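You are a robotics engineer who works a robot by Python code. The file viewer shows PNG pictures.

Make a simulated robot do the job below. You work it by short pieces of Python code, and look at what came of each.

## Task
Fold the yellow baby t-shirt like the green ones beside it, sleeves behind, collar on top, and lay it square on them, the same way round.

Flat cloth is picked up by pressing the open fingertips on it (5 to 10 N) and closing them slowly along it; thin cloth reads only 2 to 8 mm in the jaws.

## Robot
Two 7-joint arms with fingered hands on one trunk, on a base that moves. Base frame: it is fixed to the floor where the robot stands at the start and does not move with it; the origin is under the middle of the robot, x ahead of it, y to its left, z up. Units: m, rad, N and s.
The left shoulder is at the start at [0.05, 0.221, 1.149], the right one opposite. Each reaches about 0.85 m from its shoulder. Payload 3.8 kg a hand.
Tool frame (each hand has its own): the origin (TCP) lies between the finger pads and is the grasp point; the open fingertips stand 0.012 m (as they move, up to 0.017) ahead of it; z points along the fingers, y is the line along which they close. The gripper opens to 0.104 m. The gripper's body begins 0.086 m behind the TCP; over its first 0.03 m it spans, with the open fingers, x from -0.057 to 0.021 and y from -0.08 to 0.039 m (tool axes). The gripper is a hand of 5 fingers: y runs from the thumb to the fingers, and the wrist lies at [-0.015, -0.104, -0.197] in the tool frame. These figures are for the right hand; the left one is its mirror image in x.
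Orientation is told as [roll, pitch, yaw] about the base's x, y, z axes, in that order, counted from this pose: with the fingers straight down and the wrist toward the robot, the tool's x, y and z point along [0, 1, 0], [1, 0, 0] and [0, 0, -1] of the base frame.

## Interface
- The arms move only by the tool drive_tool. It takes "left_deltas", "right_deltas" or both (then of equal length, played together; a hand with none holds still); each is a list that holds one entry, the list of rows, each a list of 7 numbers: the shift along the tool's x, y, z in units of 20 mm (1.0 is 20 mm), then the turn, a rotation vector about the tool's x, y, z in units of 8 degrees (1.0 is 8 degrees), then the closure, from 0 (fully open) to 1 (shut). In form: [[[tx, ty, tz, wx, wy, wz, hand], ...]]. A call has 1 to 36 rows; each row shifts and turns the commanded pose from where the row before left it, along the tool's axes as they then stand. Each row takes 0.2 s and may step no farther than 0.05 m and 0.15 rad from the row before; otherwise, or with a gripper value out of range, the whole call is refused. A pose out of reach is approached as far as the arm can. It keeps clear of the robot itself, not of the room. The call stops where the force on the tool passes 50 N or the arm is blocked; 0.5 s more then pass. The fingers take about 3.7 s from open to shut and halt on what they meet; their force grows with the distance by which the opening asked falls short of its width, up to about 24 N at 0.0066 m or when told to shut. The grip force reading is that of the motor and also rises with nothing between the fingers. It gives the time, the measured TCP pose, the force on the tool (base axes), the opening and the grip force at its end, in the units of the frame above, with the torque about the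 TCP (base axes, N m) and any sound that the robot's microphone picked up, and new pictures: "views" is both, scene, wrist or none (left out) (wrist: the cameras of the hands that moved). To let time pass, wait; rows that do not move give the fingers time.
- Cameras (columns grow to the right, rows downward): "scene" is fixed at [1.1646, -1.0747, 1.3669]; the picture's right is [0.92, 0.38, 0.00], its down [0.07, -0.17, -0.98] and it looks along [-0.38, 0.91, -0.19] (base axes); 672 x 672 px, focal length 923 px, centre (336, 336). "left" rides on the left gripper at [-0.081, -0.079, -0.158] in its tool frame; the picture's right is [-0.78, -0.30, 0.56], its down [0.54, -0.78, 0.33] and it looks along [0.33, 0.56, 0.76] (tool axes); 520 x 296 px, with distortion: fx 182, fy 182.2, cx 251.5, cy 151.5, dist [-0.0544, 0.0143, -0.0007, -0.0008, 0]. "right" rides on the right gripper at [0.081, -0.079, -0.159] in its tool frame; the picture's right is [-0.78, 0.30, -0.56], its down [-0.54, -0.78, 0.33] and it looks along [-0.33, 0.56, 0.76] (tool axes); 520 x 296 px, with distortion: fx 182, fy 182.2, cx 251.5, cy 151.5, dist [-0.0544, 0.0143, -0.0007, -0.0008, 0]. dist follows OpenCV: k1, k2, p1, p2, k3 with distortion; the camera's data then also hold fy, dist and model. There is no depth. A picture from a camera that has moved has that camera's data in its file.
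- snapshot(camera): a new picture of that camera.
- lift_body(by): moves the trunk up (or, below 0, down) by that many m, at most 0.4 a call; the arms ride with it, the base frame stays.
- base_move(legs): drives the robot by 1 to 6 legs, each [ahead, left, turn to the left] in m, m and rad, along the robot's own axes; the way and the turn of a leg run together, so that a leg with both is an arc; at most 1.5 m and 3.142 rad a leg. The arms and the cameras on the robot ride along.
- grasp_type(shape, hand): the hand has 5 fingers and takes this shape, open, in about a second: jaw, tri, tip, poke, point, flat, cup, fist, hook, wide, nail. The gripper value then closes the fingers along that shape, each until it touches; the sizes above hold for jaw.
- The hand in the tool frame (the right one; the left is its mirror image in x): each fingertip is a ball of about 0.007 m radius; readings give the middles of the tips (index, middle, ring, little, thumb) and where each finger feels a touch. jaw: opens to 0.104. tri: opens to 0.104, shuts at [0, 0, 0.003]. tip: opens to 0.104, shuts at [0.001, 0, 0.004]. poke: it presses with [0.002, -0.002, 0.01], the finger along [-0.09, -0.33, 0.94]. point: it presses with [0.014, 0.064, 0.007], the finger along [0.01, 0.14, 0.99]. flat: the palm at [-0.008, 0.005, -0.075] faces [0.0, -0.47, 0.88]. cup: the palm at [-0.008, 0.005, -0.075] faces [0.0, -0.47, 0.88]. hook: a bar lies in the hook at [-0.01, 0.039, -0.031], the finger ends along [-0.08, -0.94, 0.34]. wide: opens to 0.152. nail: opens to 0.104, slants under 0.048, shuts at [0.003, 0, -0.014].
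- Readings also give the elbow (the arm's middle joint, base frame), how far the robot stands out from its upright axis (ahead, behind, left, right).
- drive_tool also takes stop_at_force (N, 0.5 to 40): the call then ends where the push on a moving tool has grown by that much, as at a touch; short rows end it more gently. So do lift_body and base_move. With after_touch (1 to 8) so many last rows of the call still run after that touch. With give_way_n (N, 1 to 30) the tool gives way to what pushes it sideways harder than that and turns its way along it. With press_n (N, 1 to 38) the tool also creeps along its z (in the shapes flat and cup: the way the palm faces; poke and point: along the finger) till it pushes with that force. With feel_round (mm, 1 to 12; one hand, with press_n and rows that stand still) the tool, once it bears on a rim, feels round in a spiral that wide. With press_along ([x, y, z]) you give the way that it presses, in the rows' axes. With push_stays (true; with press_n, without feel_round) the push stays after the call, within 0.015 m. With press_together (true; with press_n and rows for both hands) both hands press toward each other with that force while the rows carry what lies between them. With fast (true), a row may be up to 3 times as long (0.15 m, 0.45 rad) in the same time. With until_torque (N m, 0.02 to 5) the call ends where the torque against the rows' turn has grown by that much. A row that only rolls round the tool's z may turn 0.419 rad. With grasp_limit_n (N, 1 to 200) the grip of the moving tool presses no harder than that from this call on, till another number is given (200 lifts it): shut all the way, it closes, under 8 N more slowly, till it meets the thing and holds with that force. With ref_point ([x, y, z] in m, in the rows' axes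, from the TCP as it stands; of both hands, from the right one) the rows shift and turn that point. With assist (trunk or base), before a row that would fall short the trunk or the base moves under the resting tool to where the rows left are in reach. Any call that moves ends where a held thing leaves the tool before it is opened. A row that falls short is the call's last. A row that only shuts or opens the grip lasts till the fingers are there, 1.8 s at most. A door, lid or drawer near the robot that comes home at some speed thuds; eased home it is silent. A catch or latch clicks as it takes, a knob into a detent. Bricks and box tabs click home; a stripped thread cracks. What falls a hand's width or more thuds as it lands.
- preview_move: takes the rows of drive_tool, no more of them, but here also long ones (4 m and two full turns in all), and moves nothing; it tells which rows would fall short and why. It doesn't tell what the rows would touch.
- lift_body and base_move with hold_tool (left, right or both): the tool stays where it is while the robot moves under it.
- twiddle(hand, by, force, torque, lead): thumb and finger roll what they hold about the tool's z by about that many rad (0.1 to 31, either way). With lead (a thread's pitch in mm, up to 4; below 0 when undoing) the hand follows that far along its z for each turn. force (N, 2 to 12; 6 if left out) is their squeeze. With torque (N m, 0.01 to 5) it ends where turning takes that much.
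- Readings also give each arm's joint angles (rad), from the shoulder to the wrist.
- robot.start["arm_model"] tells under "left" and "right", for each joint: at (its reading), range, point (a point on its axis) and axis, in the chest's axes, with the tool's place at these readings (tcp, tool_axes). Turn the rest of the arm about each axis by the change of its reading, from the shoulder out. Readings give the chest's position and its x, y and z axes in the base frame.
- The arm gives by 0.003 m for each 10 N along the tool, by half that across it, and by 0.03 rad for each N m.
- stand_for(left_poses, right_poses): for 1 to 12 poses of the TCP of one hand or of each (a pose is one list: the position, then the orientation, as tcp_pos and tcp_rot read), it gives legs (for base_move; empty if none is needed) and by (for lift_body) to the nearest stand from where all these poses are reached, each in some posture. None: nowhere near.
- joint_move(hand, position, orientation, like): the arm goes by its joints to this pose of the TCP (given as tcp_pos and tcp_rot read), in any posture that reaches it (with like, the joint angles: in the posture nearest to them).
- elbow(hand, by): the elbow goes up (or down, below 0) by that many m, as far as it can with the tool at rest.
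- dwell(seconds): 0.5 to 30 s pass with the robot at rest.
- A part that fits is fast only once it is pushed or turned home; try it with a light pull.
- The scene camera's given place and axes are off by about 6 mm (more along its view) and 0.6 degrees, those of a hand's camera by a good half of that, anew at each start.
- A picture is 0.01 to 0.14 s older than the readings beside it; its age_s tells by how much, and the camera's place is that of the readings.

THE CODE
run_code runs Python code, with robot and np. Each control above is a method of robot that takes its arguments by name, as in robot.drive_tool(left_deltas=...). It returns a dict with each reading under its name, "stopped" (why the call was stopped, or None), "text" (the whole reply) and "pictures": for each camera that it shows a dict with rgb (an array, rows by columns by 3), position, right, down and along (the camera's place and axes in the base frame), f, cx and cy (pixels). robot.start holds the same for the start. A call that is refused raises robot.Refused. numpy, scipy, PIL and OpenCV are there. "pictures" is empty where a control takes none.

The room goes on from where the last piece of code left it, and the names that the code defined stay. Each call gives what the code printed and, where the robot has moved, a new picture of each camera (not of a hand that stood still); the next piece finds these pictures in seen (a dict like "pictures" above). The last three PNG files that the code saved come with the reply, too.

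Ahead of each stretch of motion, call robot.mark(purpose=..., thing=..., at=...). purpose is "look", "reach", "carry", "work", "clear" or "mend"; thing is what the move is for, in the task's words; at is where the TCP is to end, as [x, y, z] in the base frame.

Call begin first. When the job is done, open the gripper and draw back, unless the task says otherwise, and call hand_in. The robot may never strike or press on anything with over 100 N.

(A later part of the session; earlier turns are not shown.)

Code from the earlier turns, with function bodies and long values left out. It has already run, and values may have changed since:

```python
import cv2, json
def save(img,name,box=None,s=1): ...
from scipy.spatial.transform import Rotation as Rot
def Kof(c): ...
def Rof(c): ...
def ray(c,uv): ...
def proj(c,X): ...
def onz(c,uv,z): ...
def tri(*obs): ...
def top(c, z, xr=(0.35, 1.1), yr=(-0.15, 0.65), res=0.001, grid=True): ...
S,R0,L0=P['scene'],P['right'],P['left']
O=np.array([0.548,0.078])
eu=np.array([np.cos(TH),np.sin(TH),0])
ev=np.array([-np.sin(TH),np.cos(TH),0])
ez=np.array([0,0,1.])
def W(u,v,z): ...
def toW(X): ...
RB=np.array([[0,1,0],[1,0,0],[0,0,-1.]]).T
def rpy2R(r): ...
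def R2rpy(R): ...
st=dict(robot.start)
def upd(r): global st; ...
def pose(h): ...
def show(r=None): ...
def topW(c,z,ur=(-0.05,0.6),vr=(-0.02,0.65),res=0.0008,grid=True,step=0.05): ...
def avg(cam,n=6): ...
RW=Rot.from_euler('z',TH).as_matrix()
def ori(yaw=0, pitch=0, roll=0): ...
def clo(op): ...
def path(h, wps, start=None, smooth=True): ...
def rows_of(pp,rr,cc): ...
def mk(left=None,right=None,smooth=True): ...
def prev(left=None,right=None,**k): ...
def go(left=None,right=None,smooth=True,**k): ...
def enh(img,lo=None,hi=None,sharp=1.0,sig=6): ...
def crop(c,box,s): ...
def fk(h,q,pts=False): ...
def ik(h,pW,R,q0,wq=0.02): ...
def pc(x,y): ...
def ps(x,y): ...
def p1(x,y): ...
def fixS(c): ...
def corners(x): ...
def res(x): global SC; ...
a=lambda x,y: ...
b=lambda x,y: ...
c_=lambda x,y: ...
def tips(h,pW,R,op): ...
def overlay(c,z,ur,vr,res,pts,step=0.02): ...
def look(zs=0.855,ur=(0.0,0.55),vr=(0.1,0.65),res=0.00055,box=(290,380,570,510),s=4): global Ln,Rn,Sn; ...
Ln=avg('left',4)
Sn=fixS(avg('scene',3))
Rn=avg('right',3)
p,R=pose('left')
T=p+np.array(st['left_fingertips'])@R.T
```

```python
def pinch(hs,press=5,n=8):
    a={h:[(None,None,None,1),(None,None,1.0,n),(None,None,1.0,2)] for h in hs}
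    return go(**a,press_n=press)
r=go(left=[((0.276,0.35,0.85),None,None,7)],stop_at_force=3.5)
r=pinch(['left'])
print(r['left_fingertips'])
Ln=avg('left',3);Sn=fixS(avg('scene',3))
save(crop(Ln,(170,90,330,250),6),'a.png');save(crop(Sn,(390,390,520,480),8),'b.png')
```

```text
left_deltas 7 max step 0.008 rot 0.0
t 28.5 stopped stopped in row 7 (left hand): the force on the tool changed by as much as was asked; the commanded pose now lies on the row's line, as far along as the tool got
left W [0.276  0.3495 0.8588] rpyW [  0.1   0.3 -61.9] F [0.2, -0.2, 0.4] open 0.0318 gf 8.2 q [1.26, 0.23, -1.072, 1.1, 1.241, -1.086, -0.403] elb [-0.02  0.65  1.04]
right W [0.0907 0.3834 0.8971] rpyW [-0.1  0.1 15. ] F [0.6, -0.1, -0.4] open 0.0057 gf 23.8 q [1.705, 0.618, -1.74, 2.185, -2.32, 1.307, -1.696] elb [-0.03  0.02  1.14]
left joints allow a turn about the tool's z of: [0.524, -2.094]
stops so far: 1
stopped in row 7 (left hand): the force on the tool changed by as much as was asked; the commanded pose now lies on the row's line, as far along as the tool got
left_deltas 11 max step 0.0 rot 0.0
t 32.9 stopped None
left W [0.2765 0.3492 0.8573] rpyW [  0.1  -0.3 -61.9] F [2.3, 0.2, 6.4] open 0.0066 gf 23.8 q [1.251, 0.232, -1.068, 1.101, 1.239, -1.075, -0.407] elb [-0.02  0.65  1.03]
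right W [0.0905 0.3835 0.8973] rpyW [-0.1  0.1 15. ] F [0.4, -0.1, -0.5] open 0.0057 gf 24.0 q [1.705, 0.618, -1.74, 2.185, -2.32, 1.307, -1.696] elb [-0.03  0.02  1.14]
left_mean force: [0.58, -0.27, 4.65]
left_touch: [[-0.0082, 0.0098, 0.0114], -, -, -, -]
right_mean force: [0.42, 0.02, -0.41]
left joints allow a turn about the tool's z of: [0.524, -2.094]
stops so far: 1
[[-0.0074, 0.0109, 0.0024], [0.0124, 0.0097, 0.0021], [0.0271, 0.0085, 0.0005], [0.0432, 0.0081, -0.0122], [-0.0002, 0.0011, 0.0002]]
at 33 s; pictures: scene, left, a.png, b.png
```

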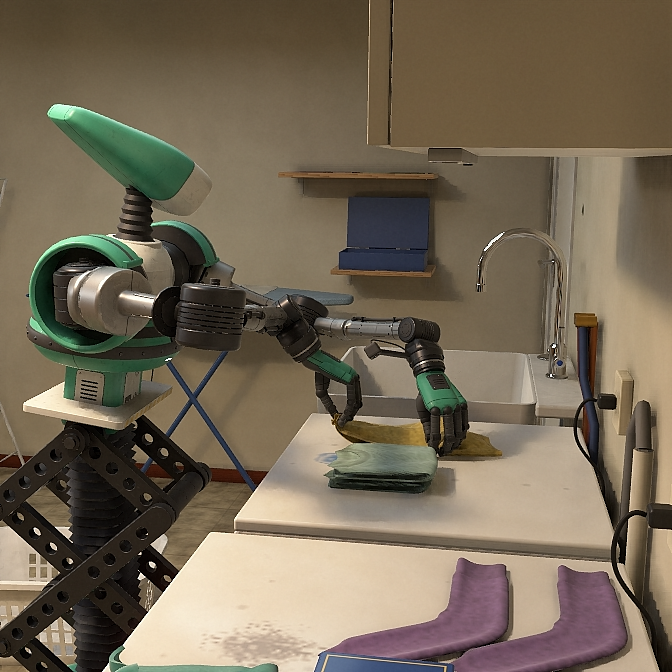

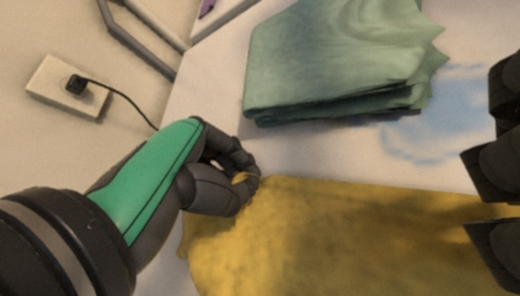

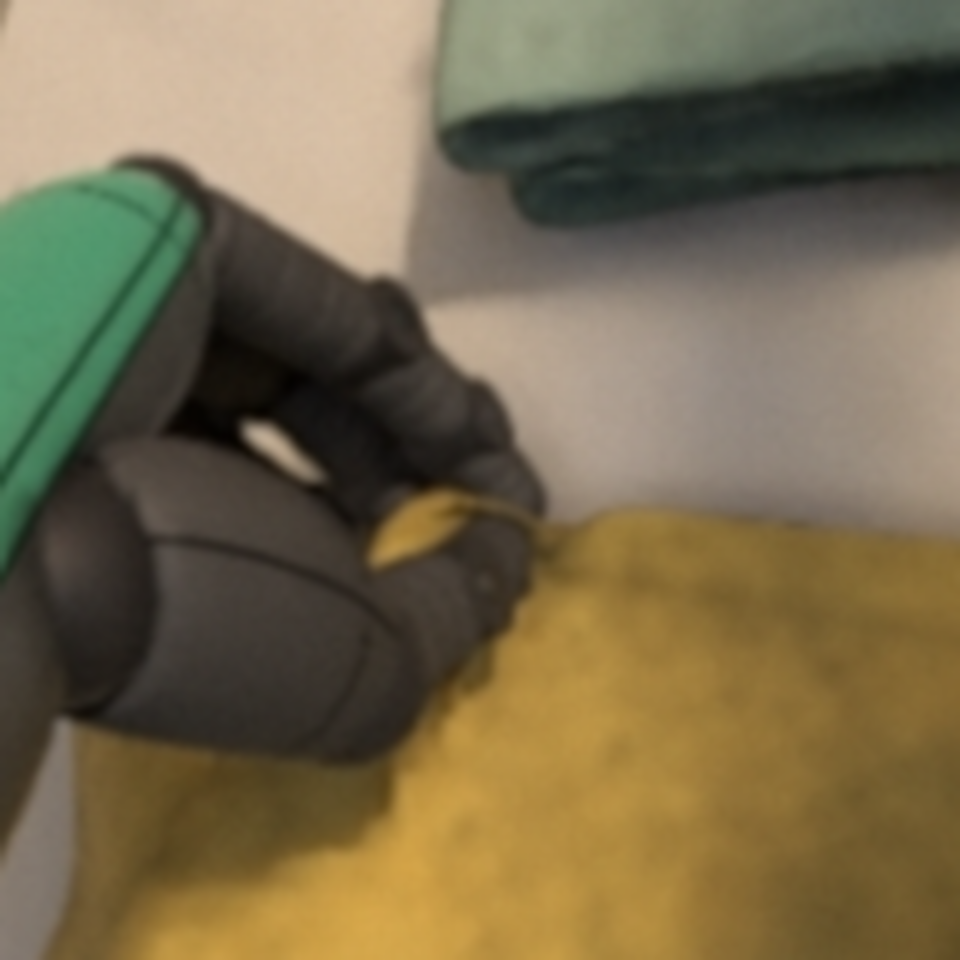

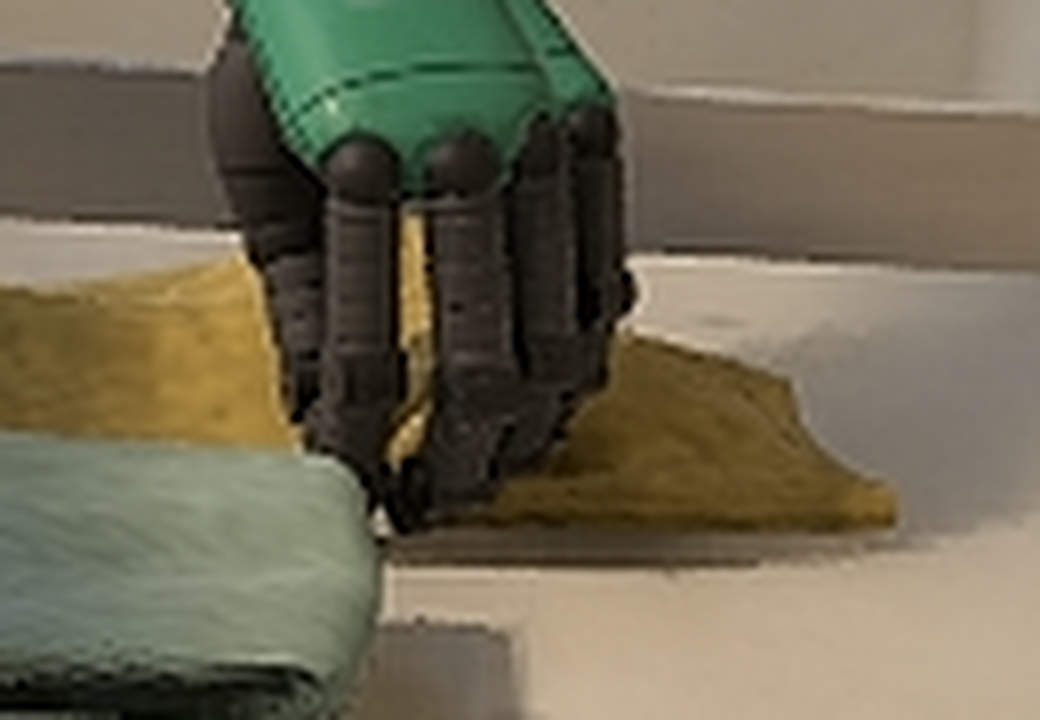

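```python
Lw=[((0.274,0.36,0.905),None,None,3),((0.268,0.43,1.05),ori(-55,-8),None,6),((0.255,0.465,1.20),ori(-45,-20),None,7)]
Rw=[((0.088,0.385,0.915),None,None,3),((0.08,0.405,1.05),ori(22,-8),None,6),((0.075,0.39,1.20),ori(30,-20),None,7)]
r=prev(Lw,Rw)
```

```text
left_deltas 16 max step 0.03 rot 0.039
right_deltas 16 max step 0.027 rot 0.036
every row is in reach
left fingertips at the last pose, as now bent (base frame): [[0.697, 0.576, 1.198], [0.708, 0.592, 1.198], [0.713, 0.607, 1.2], [0.719, 0.622, 1.212], [0.693, 0.587, 1.199]]
right fingertips at the last pose, as now bent (base frame): [[0.541, 0.487, 1.2], [0.547, 0.471, 1.2], [0.557, 0.458, 1.202], [0.565, 0.445, 1.213], [0.533, 0.475, 1.2]]
at 33 s; pictures: scene
```

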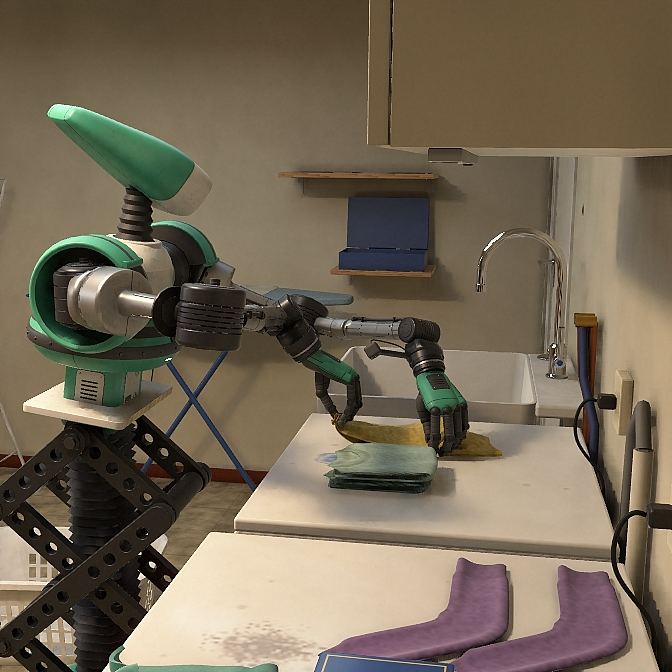

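```python
robot.mark(purpose='work',thing='yellow baby t-shirt (lift it open by the hem)',at=W(0.255,0.465,1.20).tolist())
r=go(Lw,Rw)
Ln=avg('left',3);Sn=fixS(avg('scene',3));Rn=avg('right',3)
save(crop(Sn,(270,220,530,490),4),'a.png')
```

```text
left_deltas 16 max step 0.03 rot 0.039
right_deltas 16 max step 0.027 rot 0.036
t 37.2 stopped None
left W [0.255  0.4643 1.1978] rpyW [  0.1 -19.9 -45. ] F [0.0, -0.2, -0.2] open 0.004 gf 24.1 q [1.55, 0.606, -0.733, 1.571, 1.346, -1.318, 0.04] elb [-0.04  0.76  1.13]
right W [0.0749 0.3895 1.1997] rpyW [  0.2 -19.8  29.7] F [0.6, 0.1, 0.1] open 0.0057 gf 23.9 q [2.086, 0.757, -1.232, 2.217, -1.827, 1.333, -2.087] elb [-0.08 -0.02  1.24]
left joints allow a turn about the tool's z of: [1.396, -2.618]
right joints allow a turn about the tool's z of: [5.585, -0.524]
stops so far: 1
at 38 s; pictures: scene, right, left, a.png
```

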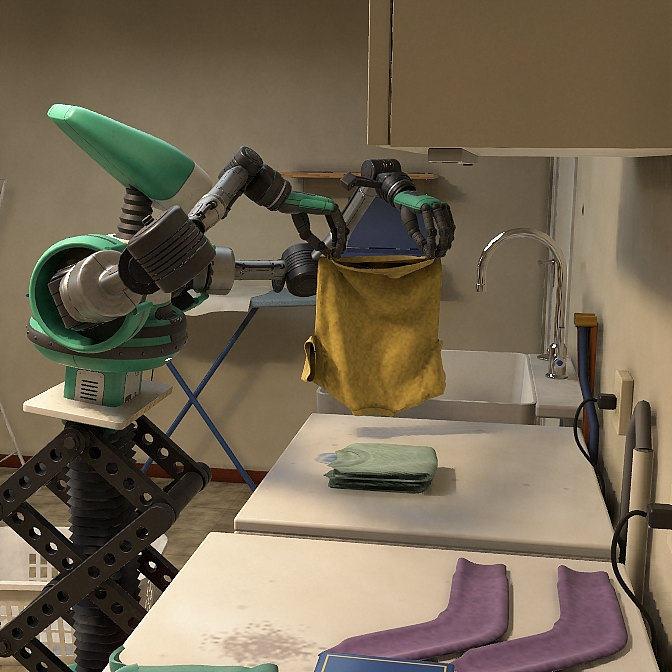

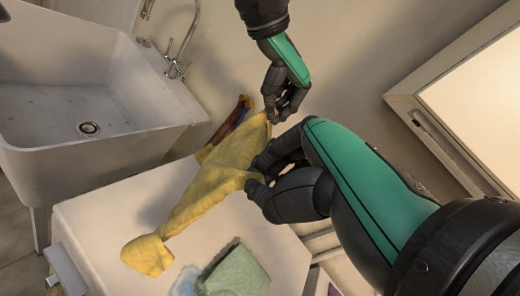

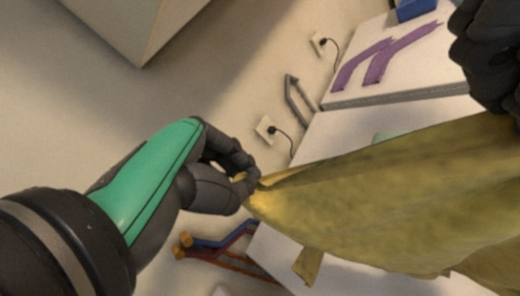

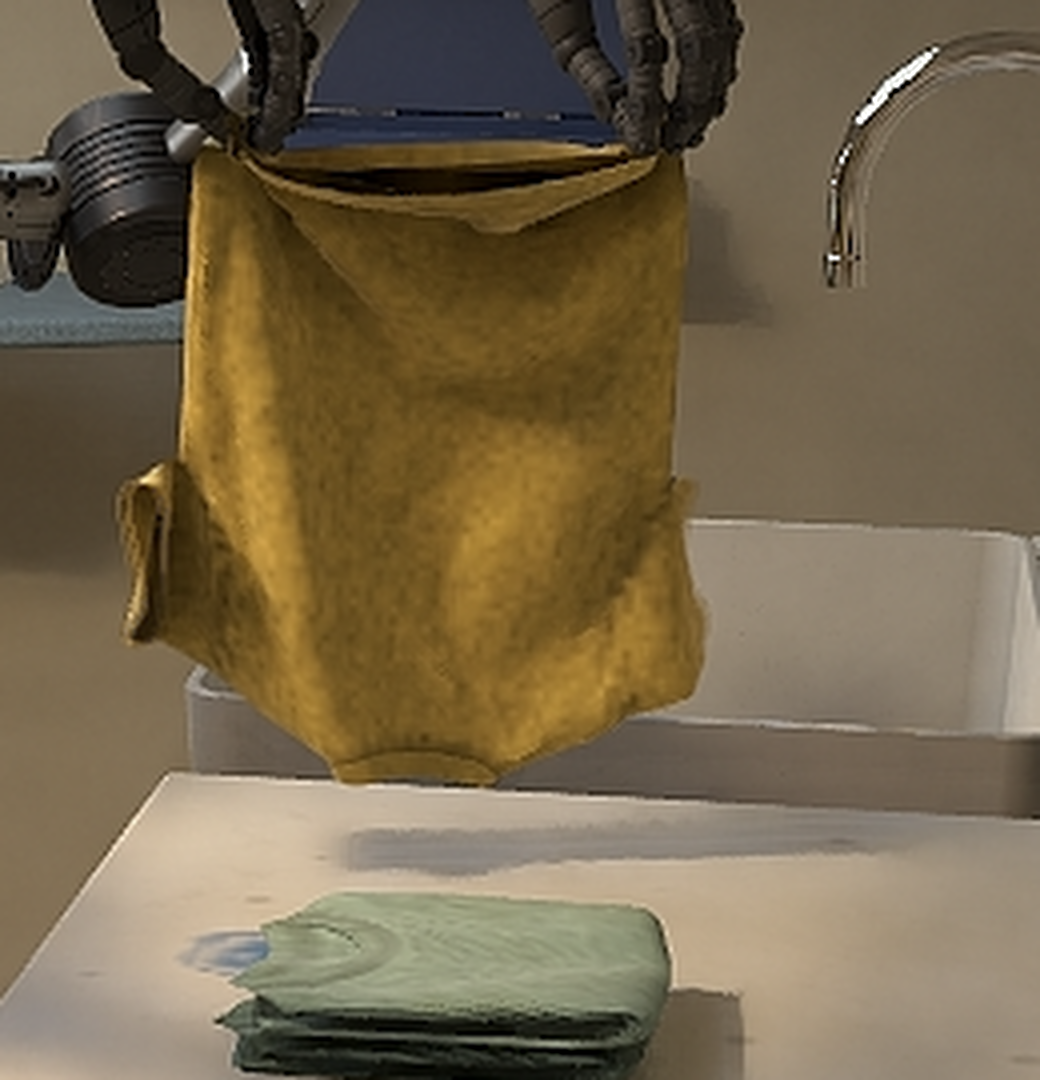

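```python
Sn=fixS(avg('scene',10))
save(crop(Sn,(330,375,430,430),11),'a.png')
save(enh(crop(Sn,(295,325,455,430),7),sig=12),'b.png')
save(np.vstack([crop(Rn,(100,150,260,290),6)[:600],crop(Ln,(360,196,520,296),6)]),'c.png')
```

```text
at 40 s; pictures: a.png, b.png, c.png
```

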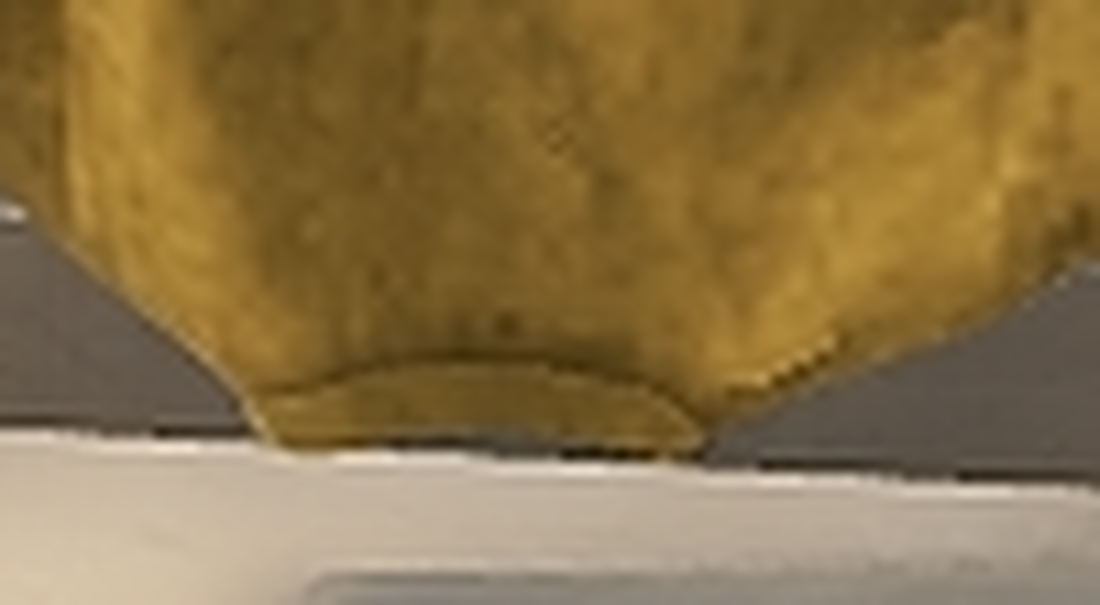

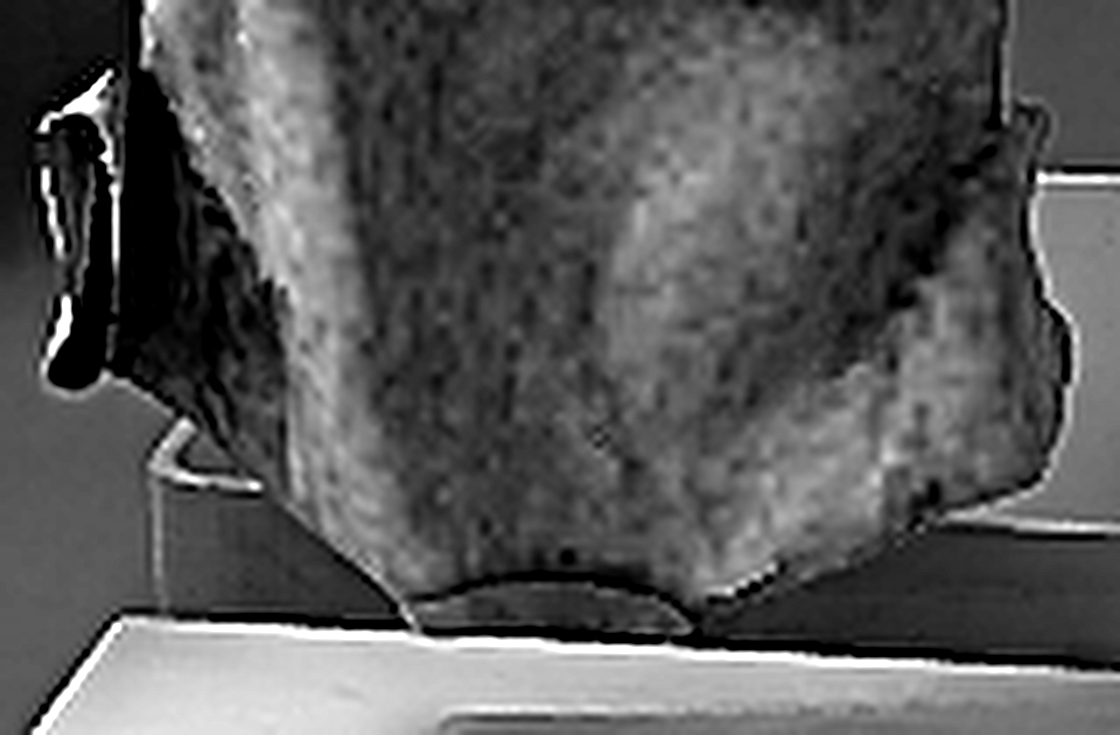

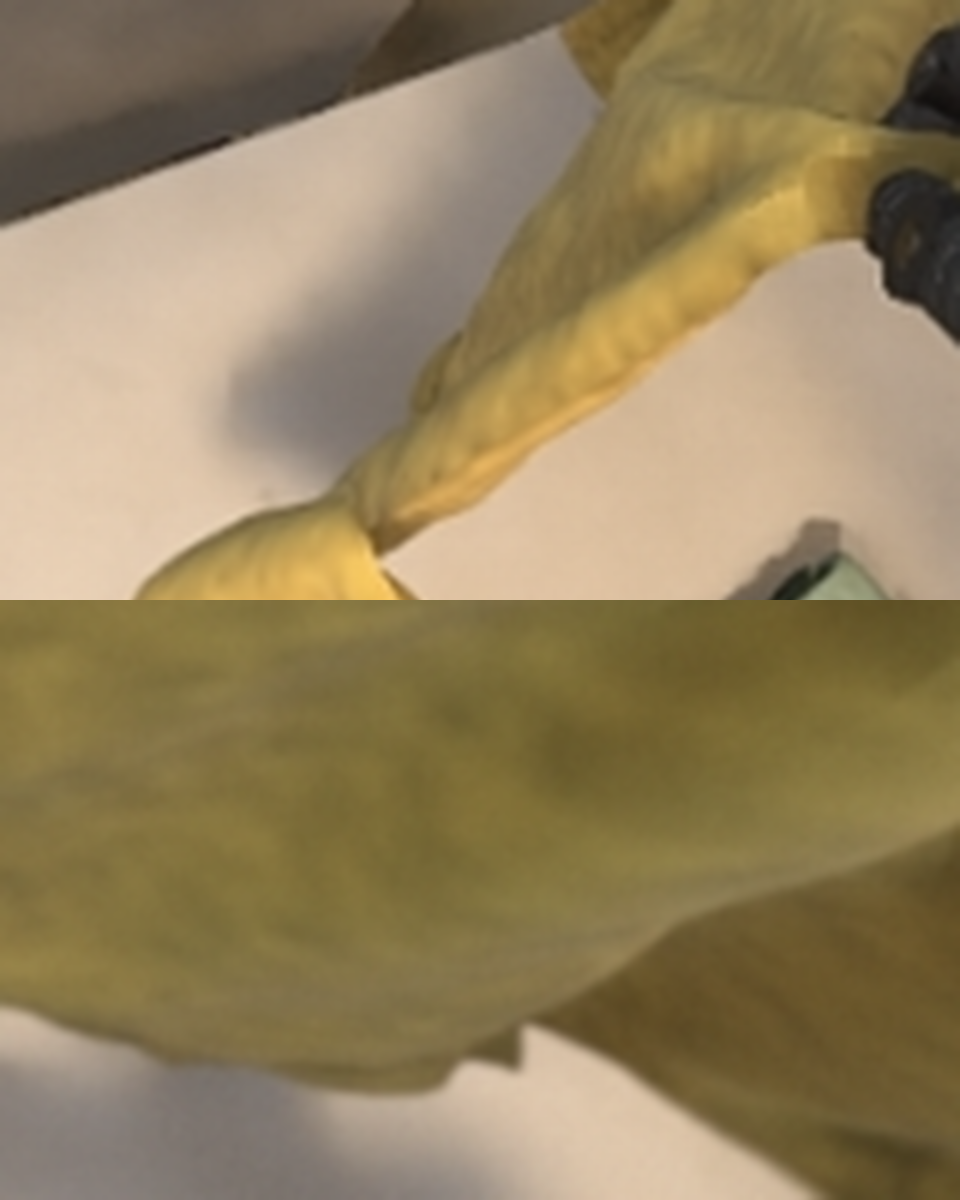

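```python
def ori2(yaw,lean=0,side=0):
    # yaw about vertical, then lean (deg; >0: fingertips point away from the robot), side (>0: fingertips point left)
    return RW@Rot.from_euler('x',side,degrees=True).as_matrix()@Rot.from_euler('y',-lean,degrees=True).as_matrix()@Rot.from_euler('z',yaw,degrees=True).as_matrix()@RB
D=0.196
def pair(u,v,z,ang):
    a=np.radians(ang); d=np.array([np.cos(a),np.sin(a),0])*D/2; c=np.array([u,v,z]); return tuple(c+d),tuple(c-d)
seq=[((0.225,0.44,1.20,48),ori2(-30,20,-8),ori2(38,22,8),5),((0.33,0.448,1.198,78),ori2(-12,28,-3),ori2(42,32,3),6),((0.415,0.45,1.19,90),ori2(-3,35),ori2(42,40),6)]
Lw=[(pair(*s[0])[0],s[1],None,s[3]) for s in seq];Rw=[(pair(*s[0])[1],s[2],None,s[3]) for s in seq]
seq2=[((0.385,0.447,1.14,90),ori2(-3,33),ori2(42,38),3),((0.25,0.438,1.01,90),ori2(0,25),ori2(45,28),6),((0.125,0.435,0.905,90),ori2(0,15),ori2(48,18),6),((0.085,0.435,0.875,90),ori2(0,10),ori2(48,12),3)]
Lw2=[(pair(*s[0])[0],s[1],None,s[3]) for s in seq2];Rw2=[(pair(*s[0])[1],s[2],None,s[3]) for s in seq2]
r=prev(Lw+Lw2,Rw+Rw2)
pl,_,_=path('left',Lw+Lw2);pr,_,_=path('right',Rw+Rw2);print(np.linalg.norm(pl-pr,axis=1).round(3))
```

```text
left_deltas 35 max step 0.034 rot 0.06
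right_deltas 35 max step 0.034 rot 0.037
right hand would fall short: row 16 (row 16: joint 7 at its end (1 is at the shoulder); short by 0.007 m and 0.017 rad; another posture of the arm reaches the last pose; with assist the robot looks for a place from which the rows are in reach)
left fingertips at the last pose, as now bent (base frame): [[0.521, 0.612, 0.874], [0.518, 0.631, 0.875], [0.509, 0.644, 0.877], [0.506, 0.659, 0.889], [0.512, 0.617, 0.877]]
right fingertips at the last pose, as now bent (base frame): [[0.561, 0.439, 0.873], [0.57, 0.427, 0.876], [0.583, 0.418, 0.88], [0.595, 0.41, 0.895], [0.556, 0.427, 0.876]]
[0.195 0.195 0.195 0.195 0.195 0.196 0.196 0.195 0.195 0.194 0.195 0.196
 0.197 0.197 0.197 0.196 0.196 0.196 0.196 0.196 0.196 0.196 0.196 0.196
 0.196 0.196 0.196 0.196 0.196 0.196 0.196 0.196 0.196 0.196 0.196 0.196]
at 40 s; pictures: scene
```

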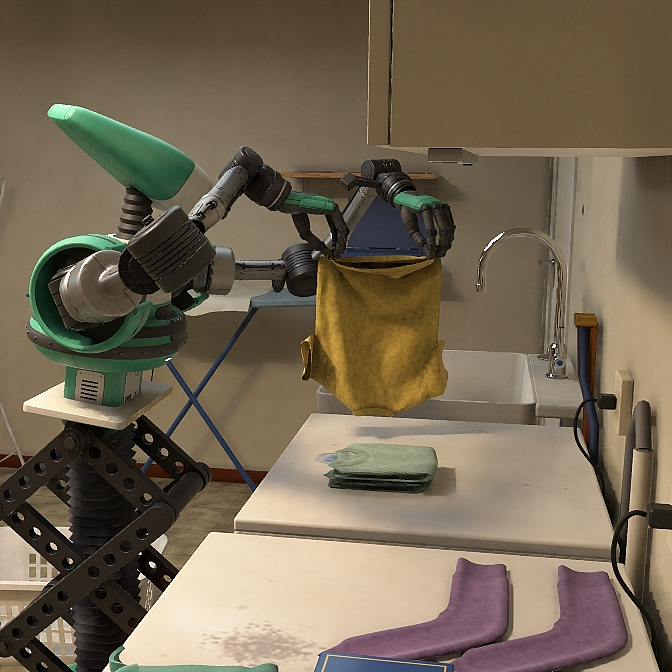

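```python
seq=[((0.225,0.44,1.20,48),ori2(-30,20,-8),ori2(34,22,8),5),((0.33,0.448,1.198,78),ori2(-12,28,-3),ori2(33,30,3),6),((0.415,0.45,1.19,90),ori2(-3,35),ori2(30,36),6)]
Lw=[(pair(*s[0])[0],s[1],None,s[3]) for s in seq];Rw=[(pair(*s[0])[1],s[2],None,s[3]) for s in seq]
seq2=[((0.385,0.447,1.14,90),ori2(-3,33),ori2(30,35),3),((0.25,0.438,1.01,90),ori2(0,25),ori2(36,28),6),((0.125,0.435,0.905,90),ori2(0,15),ori2(44,18),6),((0.085,0.435,0.875,90),ori2(0,10),ori2(46,12),3)]
Lw2=[(pair(*s[0])[0],s[1],None,s[3]) for s in seq2];Rw2=[(pair(*s[0])[1],s[2],None,s[3]) for s in seq2]
r=prev(Lw+Lw2,Rw+Rw2)
if 'every row is in reach' in r['text']:
    robot.mark(purpose='carry',thing='yellow baby t-shirt (lay it face down)',at=W(0.085,0.435,0.875).tolist())
    r=go(Lw,Rw)
    Ln=avg('left',3);Sn=fixS(avg('scene',3));Rn=avg('right',3)
    save(crop(Sn,(380,230,620,490),4),'a.png');save(crop(Rn,(40,60,340,296),3.5),'b.png');save(crop(Ln,(200,60,500,296),3.5),'c.png')
```

```text
left_deltas 35 max step 0.034 rot 0.06
right_deltas 35 max step 0.034 rot 0.037
every row is in reach
left fingertips at the last pose, as now bent (base frame): [[0.521, 0.612, 0.874], [0.518, 0.631, 0.875], [0.509, 0.644, 0.877], [0.506, 0.659, 0.889], [0.512, 0.617, 0.877]]
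right fingertips at the last pose, as now bent (base frame): [[0.561, 0.439, 0.873], [0.57, 0.426, 0.876], [0.583, 0.417, 0.88], [0.594, 0.409, 0.895], [0.557, 0.427, 0.876]]
left_deltas 17 max step 0.013 rot 0.06
right_deltas 17 max step 0.027 rot 0.027
t 43.9 stopped None
left W [0.4147 0.5476 1.1893] rpyW [  2.3 -34.6  -3.8] F [0.6, -0.8, 0.0] open 0.0039 gf 24.3 q [1.574, 0.506, -0.902, 1.316, 0.548, -1.065, 0.602] elb [-0.02  0.73  1.13]
right W [0.4162 0.354  1.1907] rpyW [-20.2 -30.6  35.8] F [0.1, 1.3, -0.2] open 0.0056 gf 23.9 q [1.915, 0.358, -1.431, 1.114, -2.126, 0.761, -2.808] elb [-0.01  0.09  1.21]
left joints allow a turn about the tool's z of: [1.222, -1.396]
right joints allow a turn about the tool's z of: [1.571, 0.0]
stops so far: 1
at 44 s; pictures: scene, right, left, a.png, b.png, c.png
```

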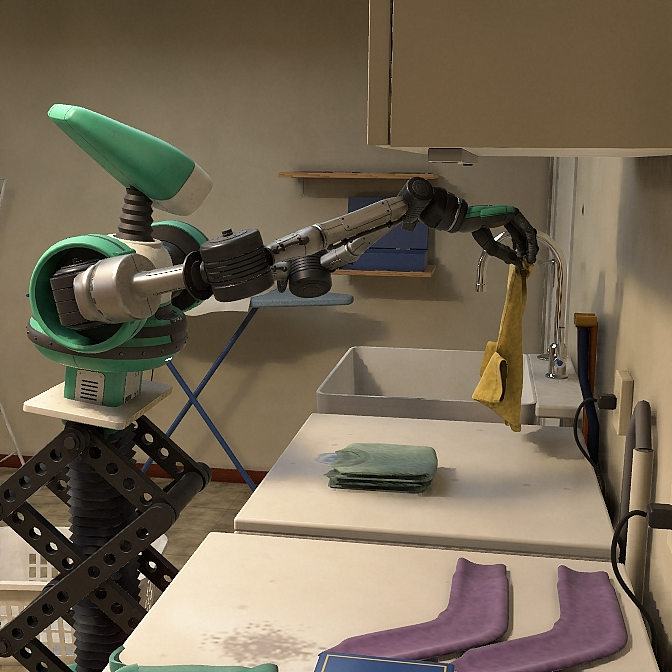

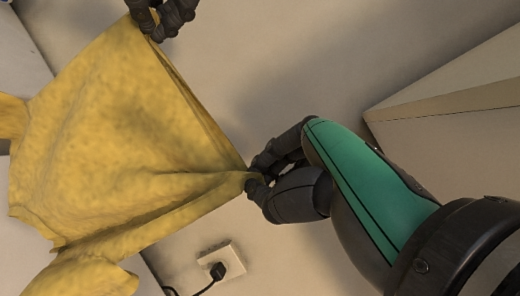

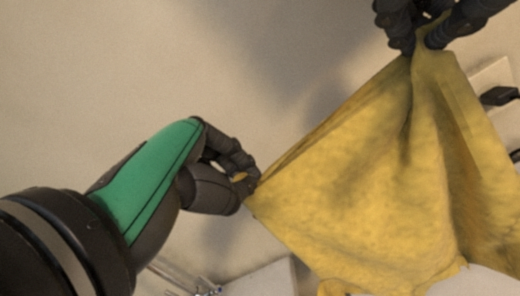

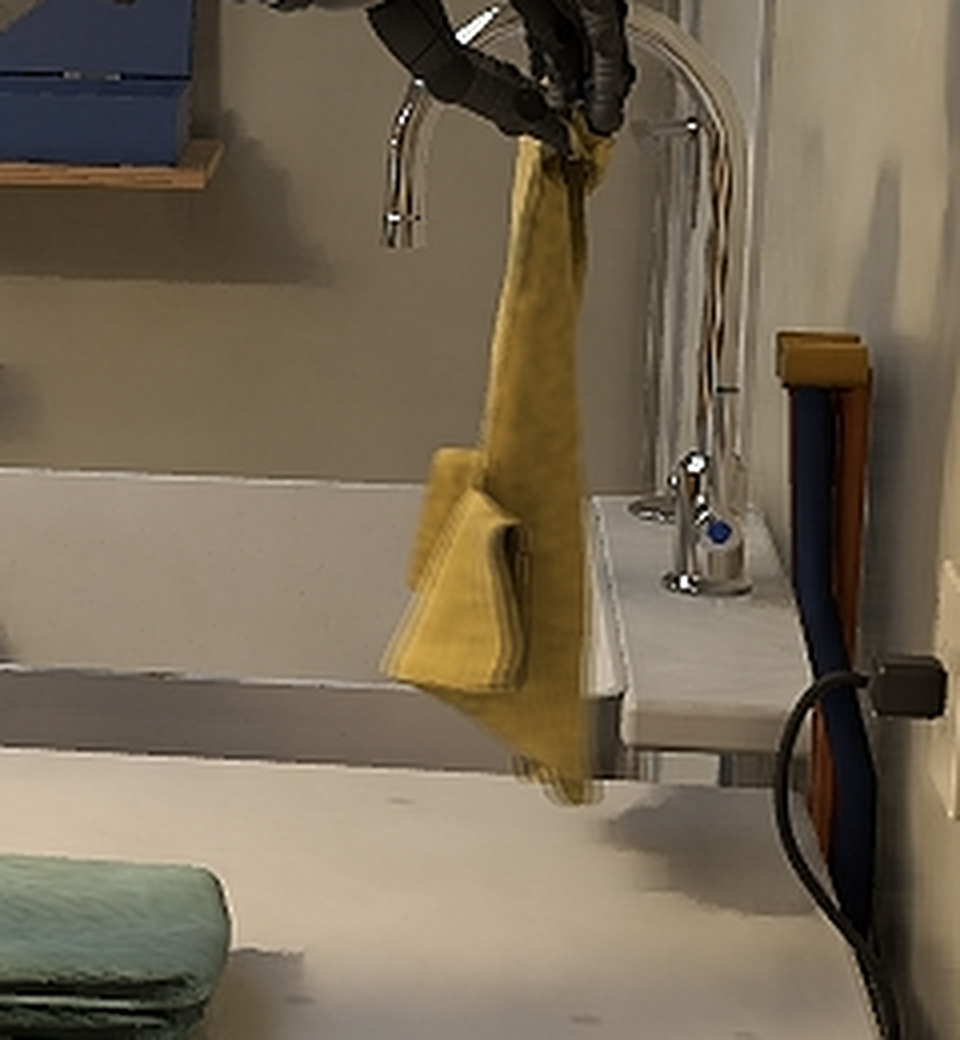

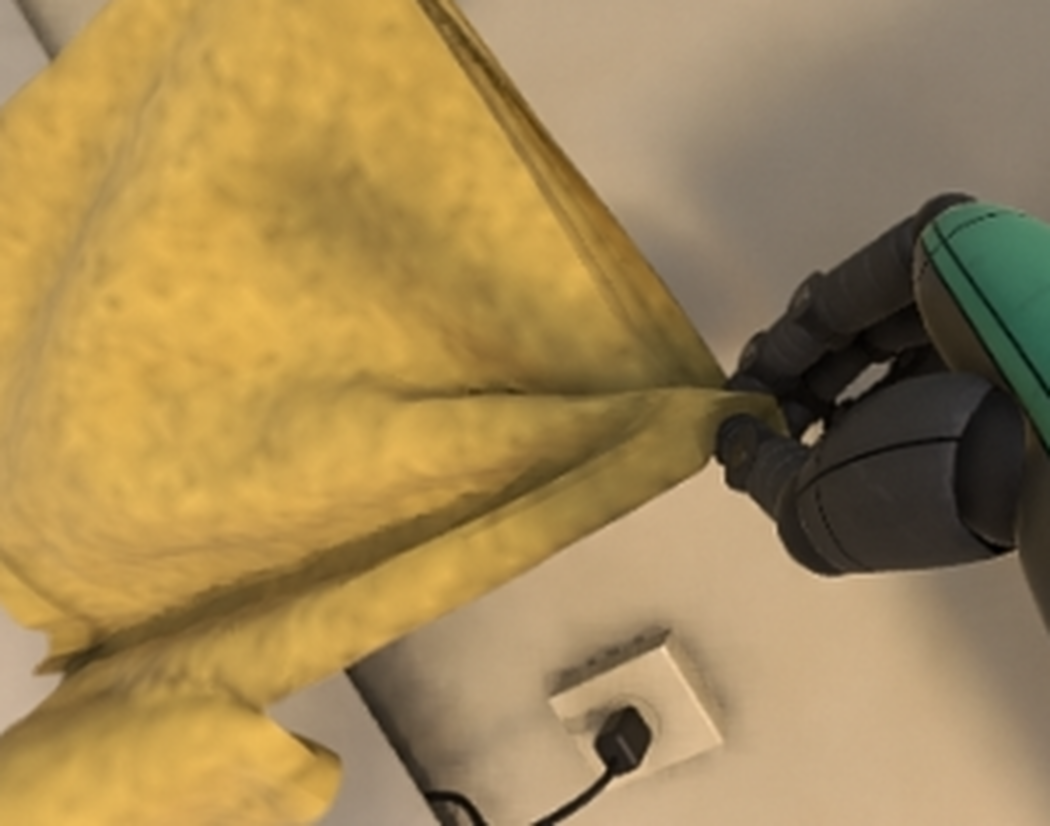

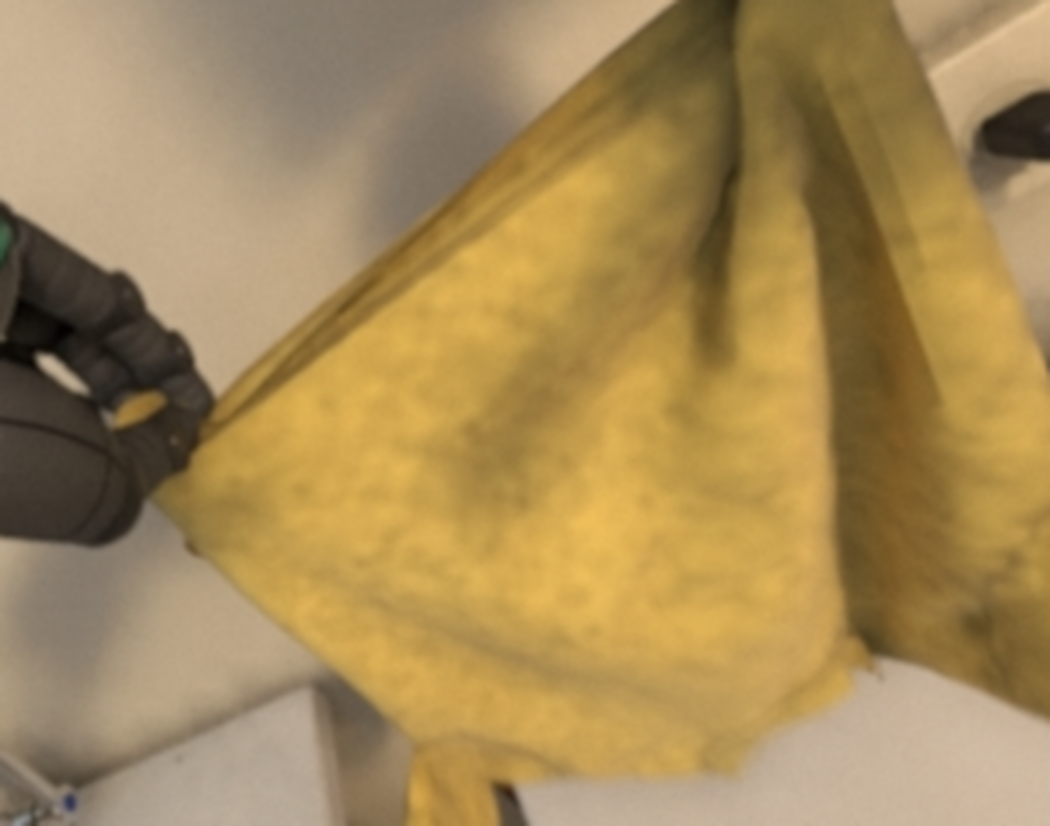

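```python
def frontW(c,u,vr=(0.2,0.7),zr=(0.85,1.22),res=0.0005):
    zs=np.arange(zr[1],zr[0],-res); vs=np.arange(vr[1],vr[0],-res)
    Z,Vv=np.meshgrid(zs,vs,indexing='ij')
    X=np.array([O[0],O[1],0])+u*eu+Vv.reshape(-1,1)*ev+Z.reshape(-1,1)*ez
    uv=proj(c,X).astype(np.float32)
    im=np.ascontiguousarray(cv2.remap(c['rgb'],uv[:,0].reshape(Z.shape),uv[:,1].reshape(Z.shape),cv2.INTER_CUBIC))
    for z in np.arange(0.85,zr[1],.05):
        r=int((zr[1]-z)/res);cv2.line(im,(0,r),(15,r),(255,0,0),1);cv2.putText(im,'%.2f'%z,(16,r),0,.45,(255,0,0),1)
    for v in np.arange(0.2,vr[1],.05):
        r=int((vr[1]-v)/res);cv2.line(im,(r,0),(r,15),(255,0,0),1);cv2.putText(im,'%.2f'%v,(r,28),0,.45,(255,0,0),1)
    return im
Rn=avg('right',4);Ln=avg('left',4);Sn=fixS(avg('scene',2))
save(frontW(Rn,0.41),'a.png');save(frontW(Ln,0.41),'b.png');save(enh(crop(Rn,(0,130,130,296),7),sig=12),'c.png')
```

```text
at 46 s; pictures: a.png, b.png, c.png
```

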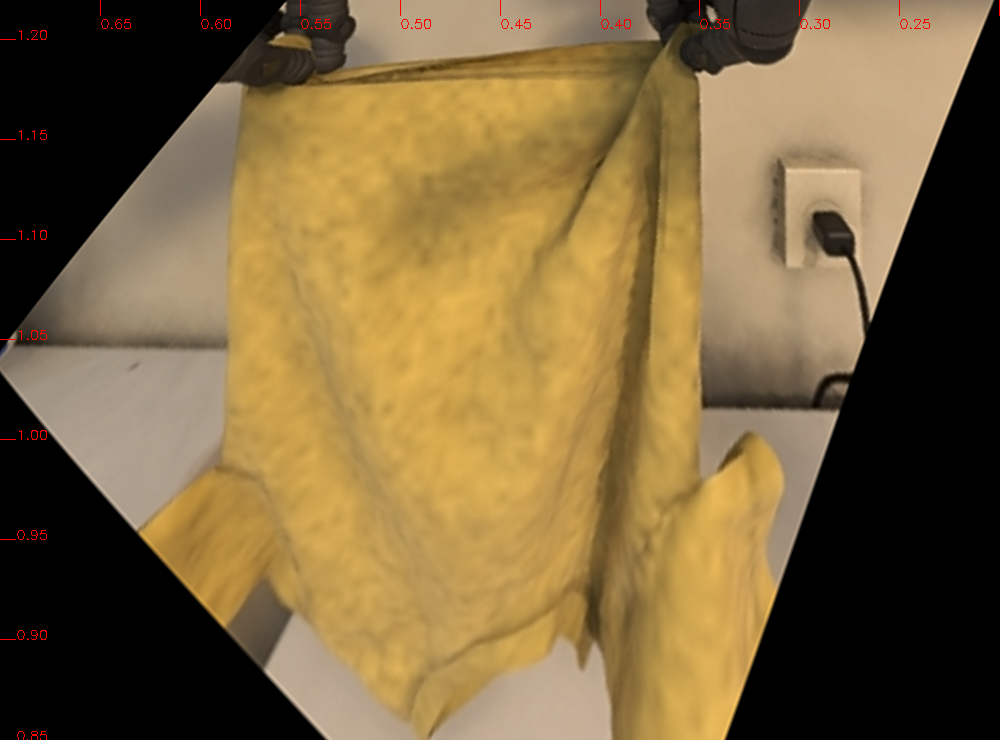

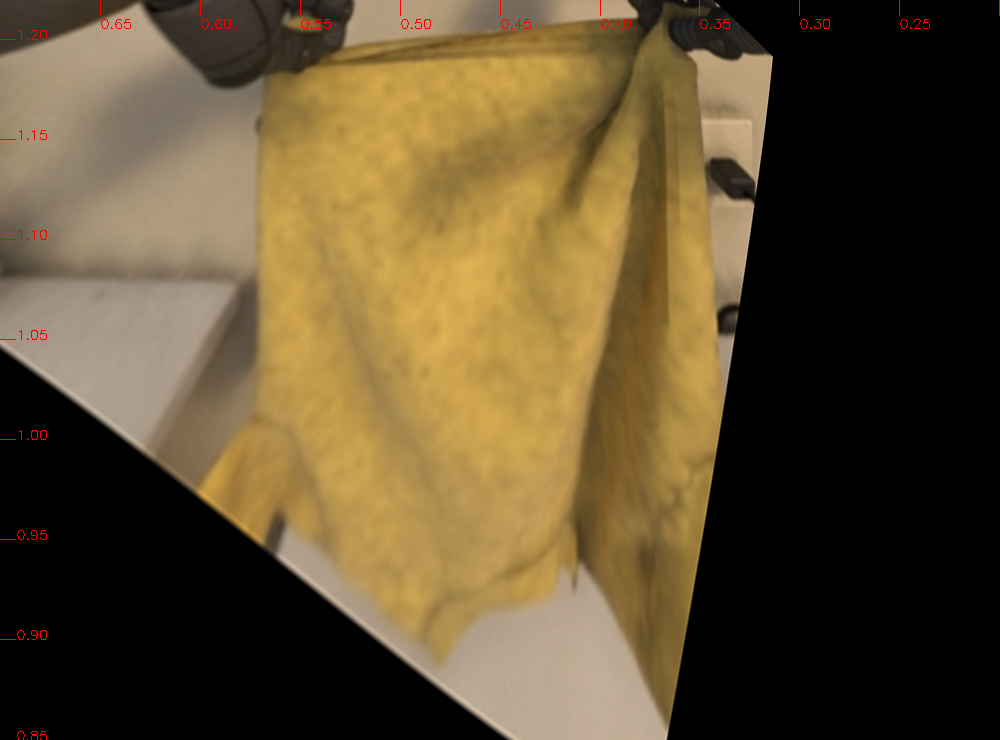

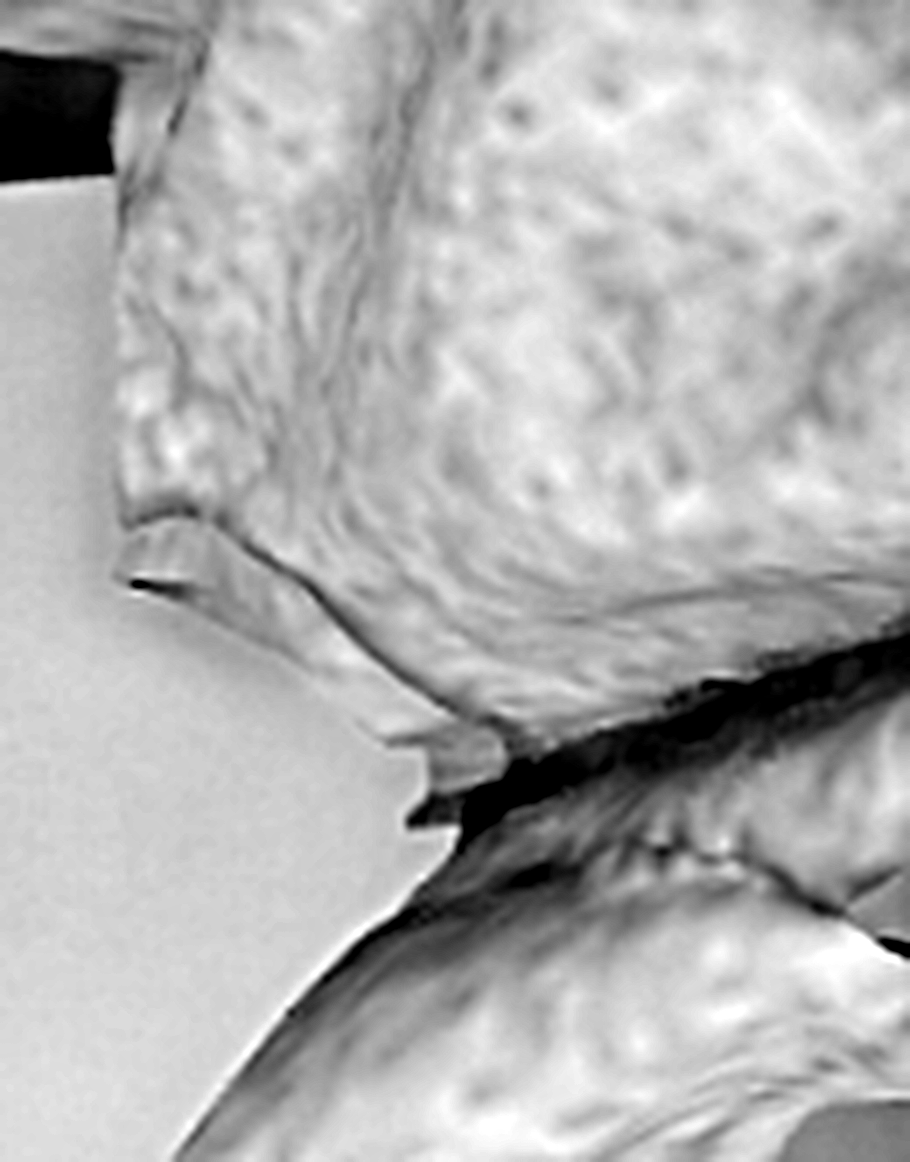

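```python
def fpt(c,x,y,u=0.41,vr=(0.2,0.7),zr=(0.85,1.22),res=0.0005):
    return tuple(proj(c,W(u,vr[1]-x*res,zr[1]-y*res))[0])
print(toW(Rn['position']),toW(Ln['position']))
for n,(a_,b_) in {'ltip':((428,737),(440,667)),'rtip':((583,668),(575,590)),'corner':((550,655),(558,595)),'mid':((500,632),(490,585)),'l line':((413,715),(428,645)),'armpit':((218,465),(256,415)),'lhand':((245,88),(267,73))}.items():
    X,e=tri((Rn,fpt(Rn,*a_)),(Ln,fpt(Ln,*b_)));print(n,toW(X).round(3),e,proj(Sn,X).round(1))
save(np.hstack([crop(Rn,(0,190,80,270),8),crop(Ln,(400,216,480,296),8)]),'a.png')
save(crop(Sn,(460,330,550,440),9),'b.png')
save(topW(R0,0.888,(0.05,0.32),(0.08,0.35),0.0003,step=0.02),'c.png')
```

```text
[0.23466419 0.38377542 1.2541    ] [0.25669988 0.46890237 1.2715    ]
ltip [0.41  0.481 0.868] [0.0068, 0.0068] [[508.2 427.2]]
rtip [0.419 0.408 0.886] [0.0079, 0.0079] [[514.3 429.1]]
corner [0.406 0.422 0.916] [0.0066, 0.0066] [[507.6 410.8]]
mid [0.427 0.454 0.88 ] [0.0042, 0.0042] [[517.7 425.6]]
l line [0.409 0.488 0.882] [0.007, 0.007] [[507.6 418.9]]
armpit [0.4   0.571 1.016] [0.0072, 0.0072] [[505.  342.5]]
lhand [0.399 0.562 1.185] [0.0041, 0.0041] [[508.6 257.7]]
at 46 s; pictures: a.png, b.png, c.png
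```

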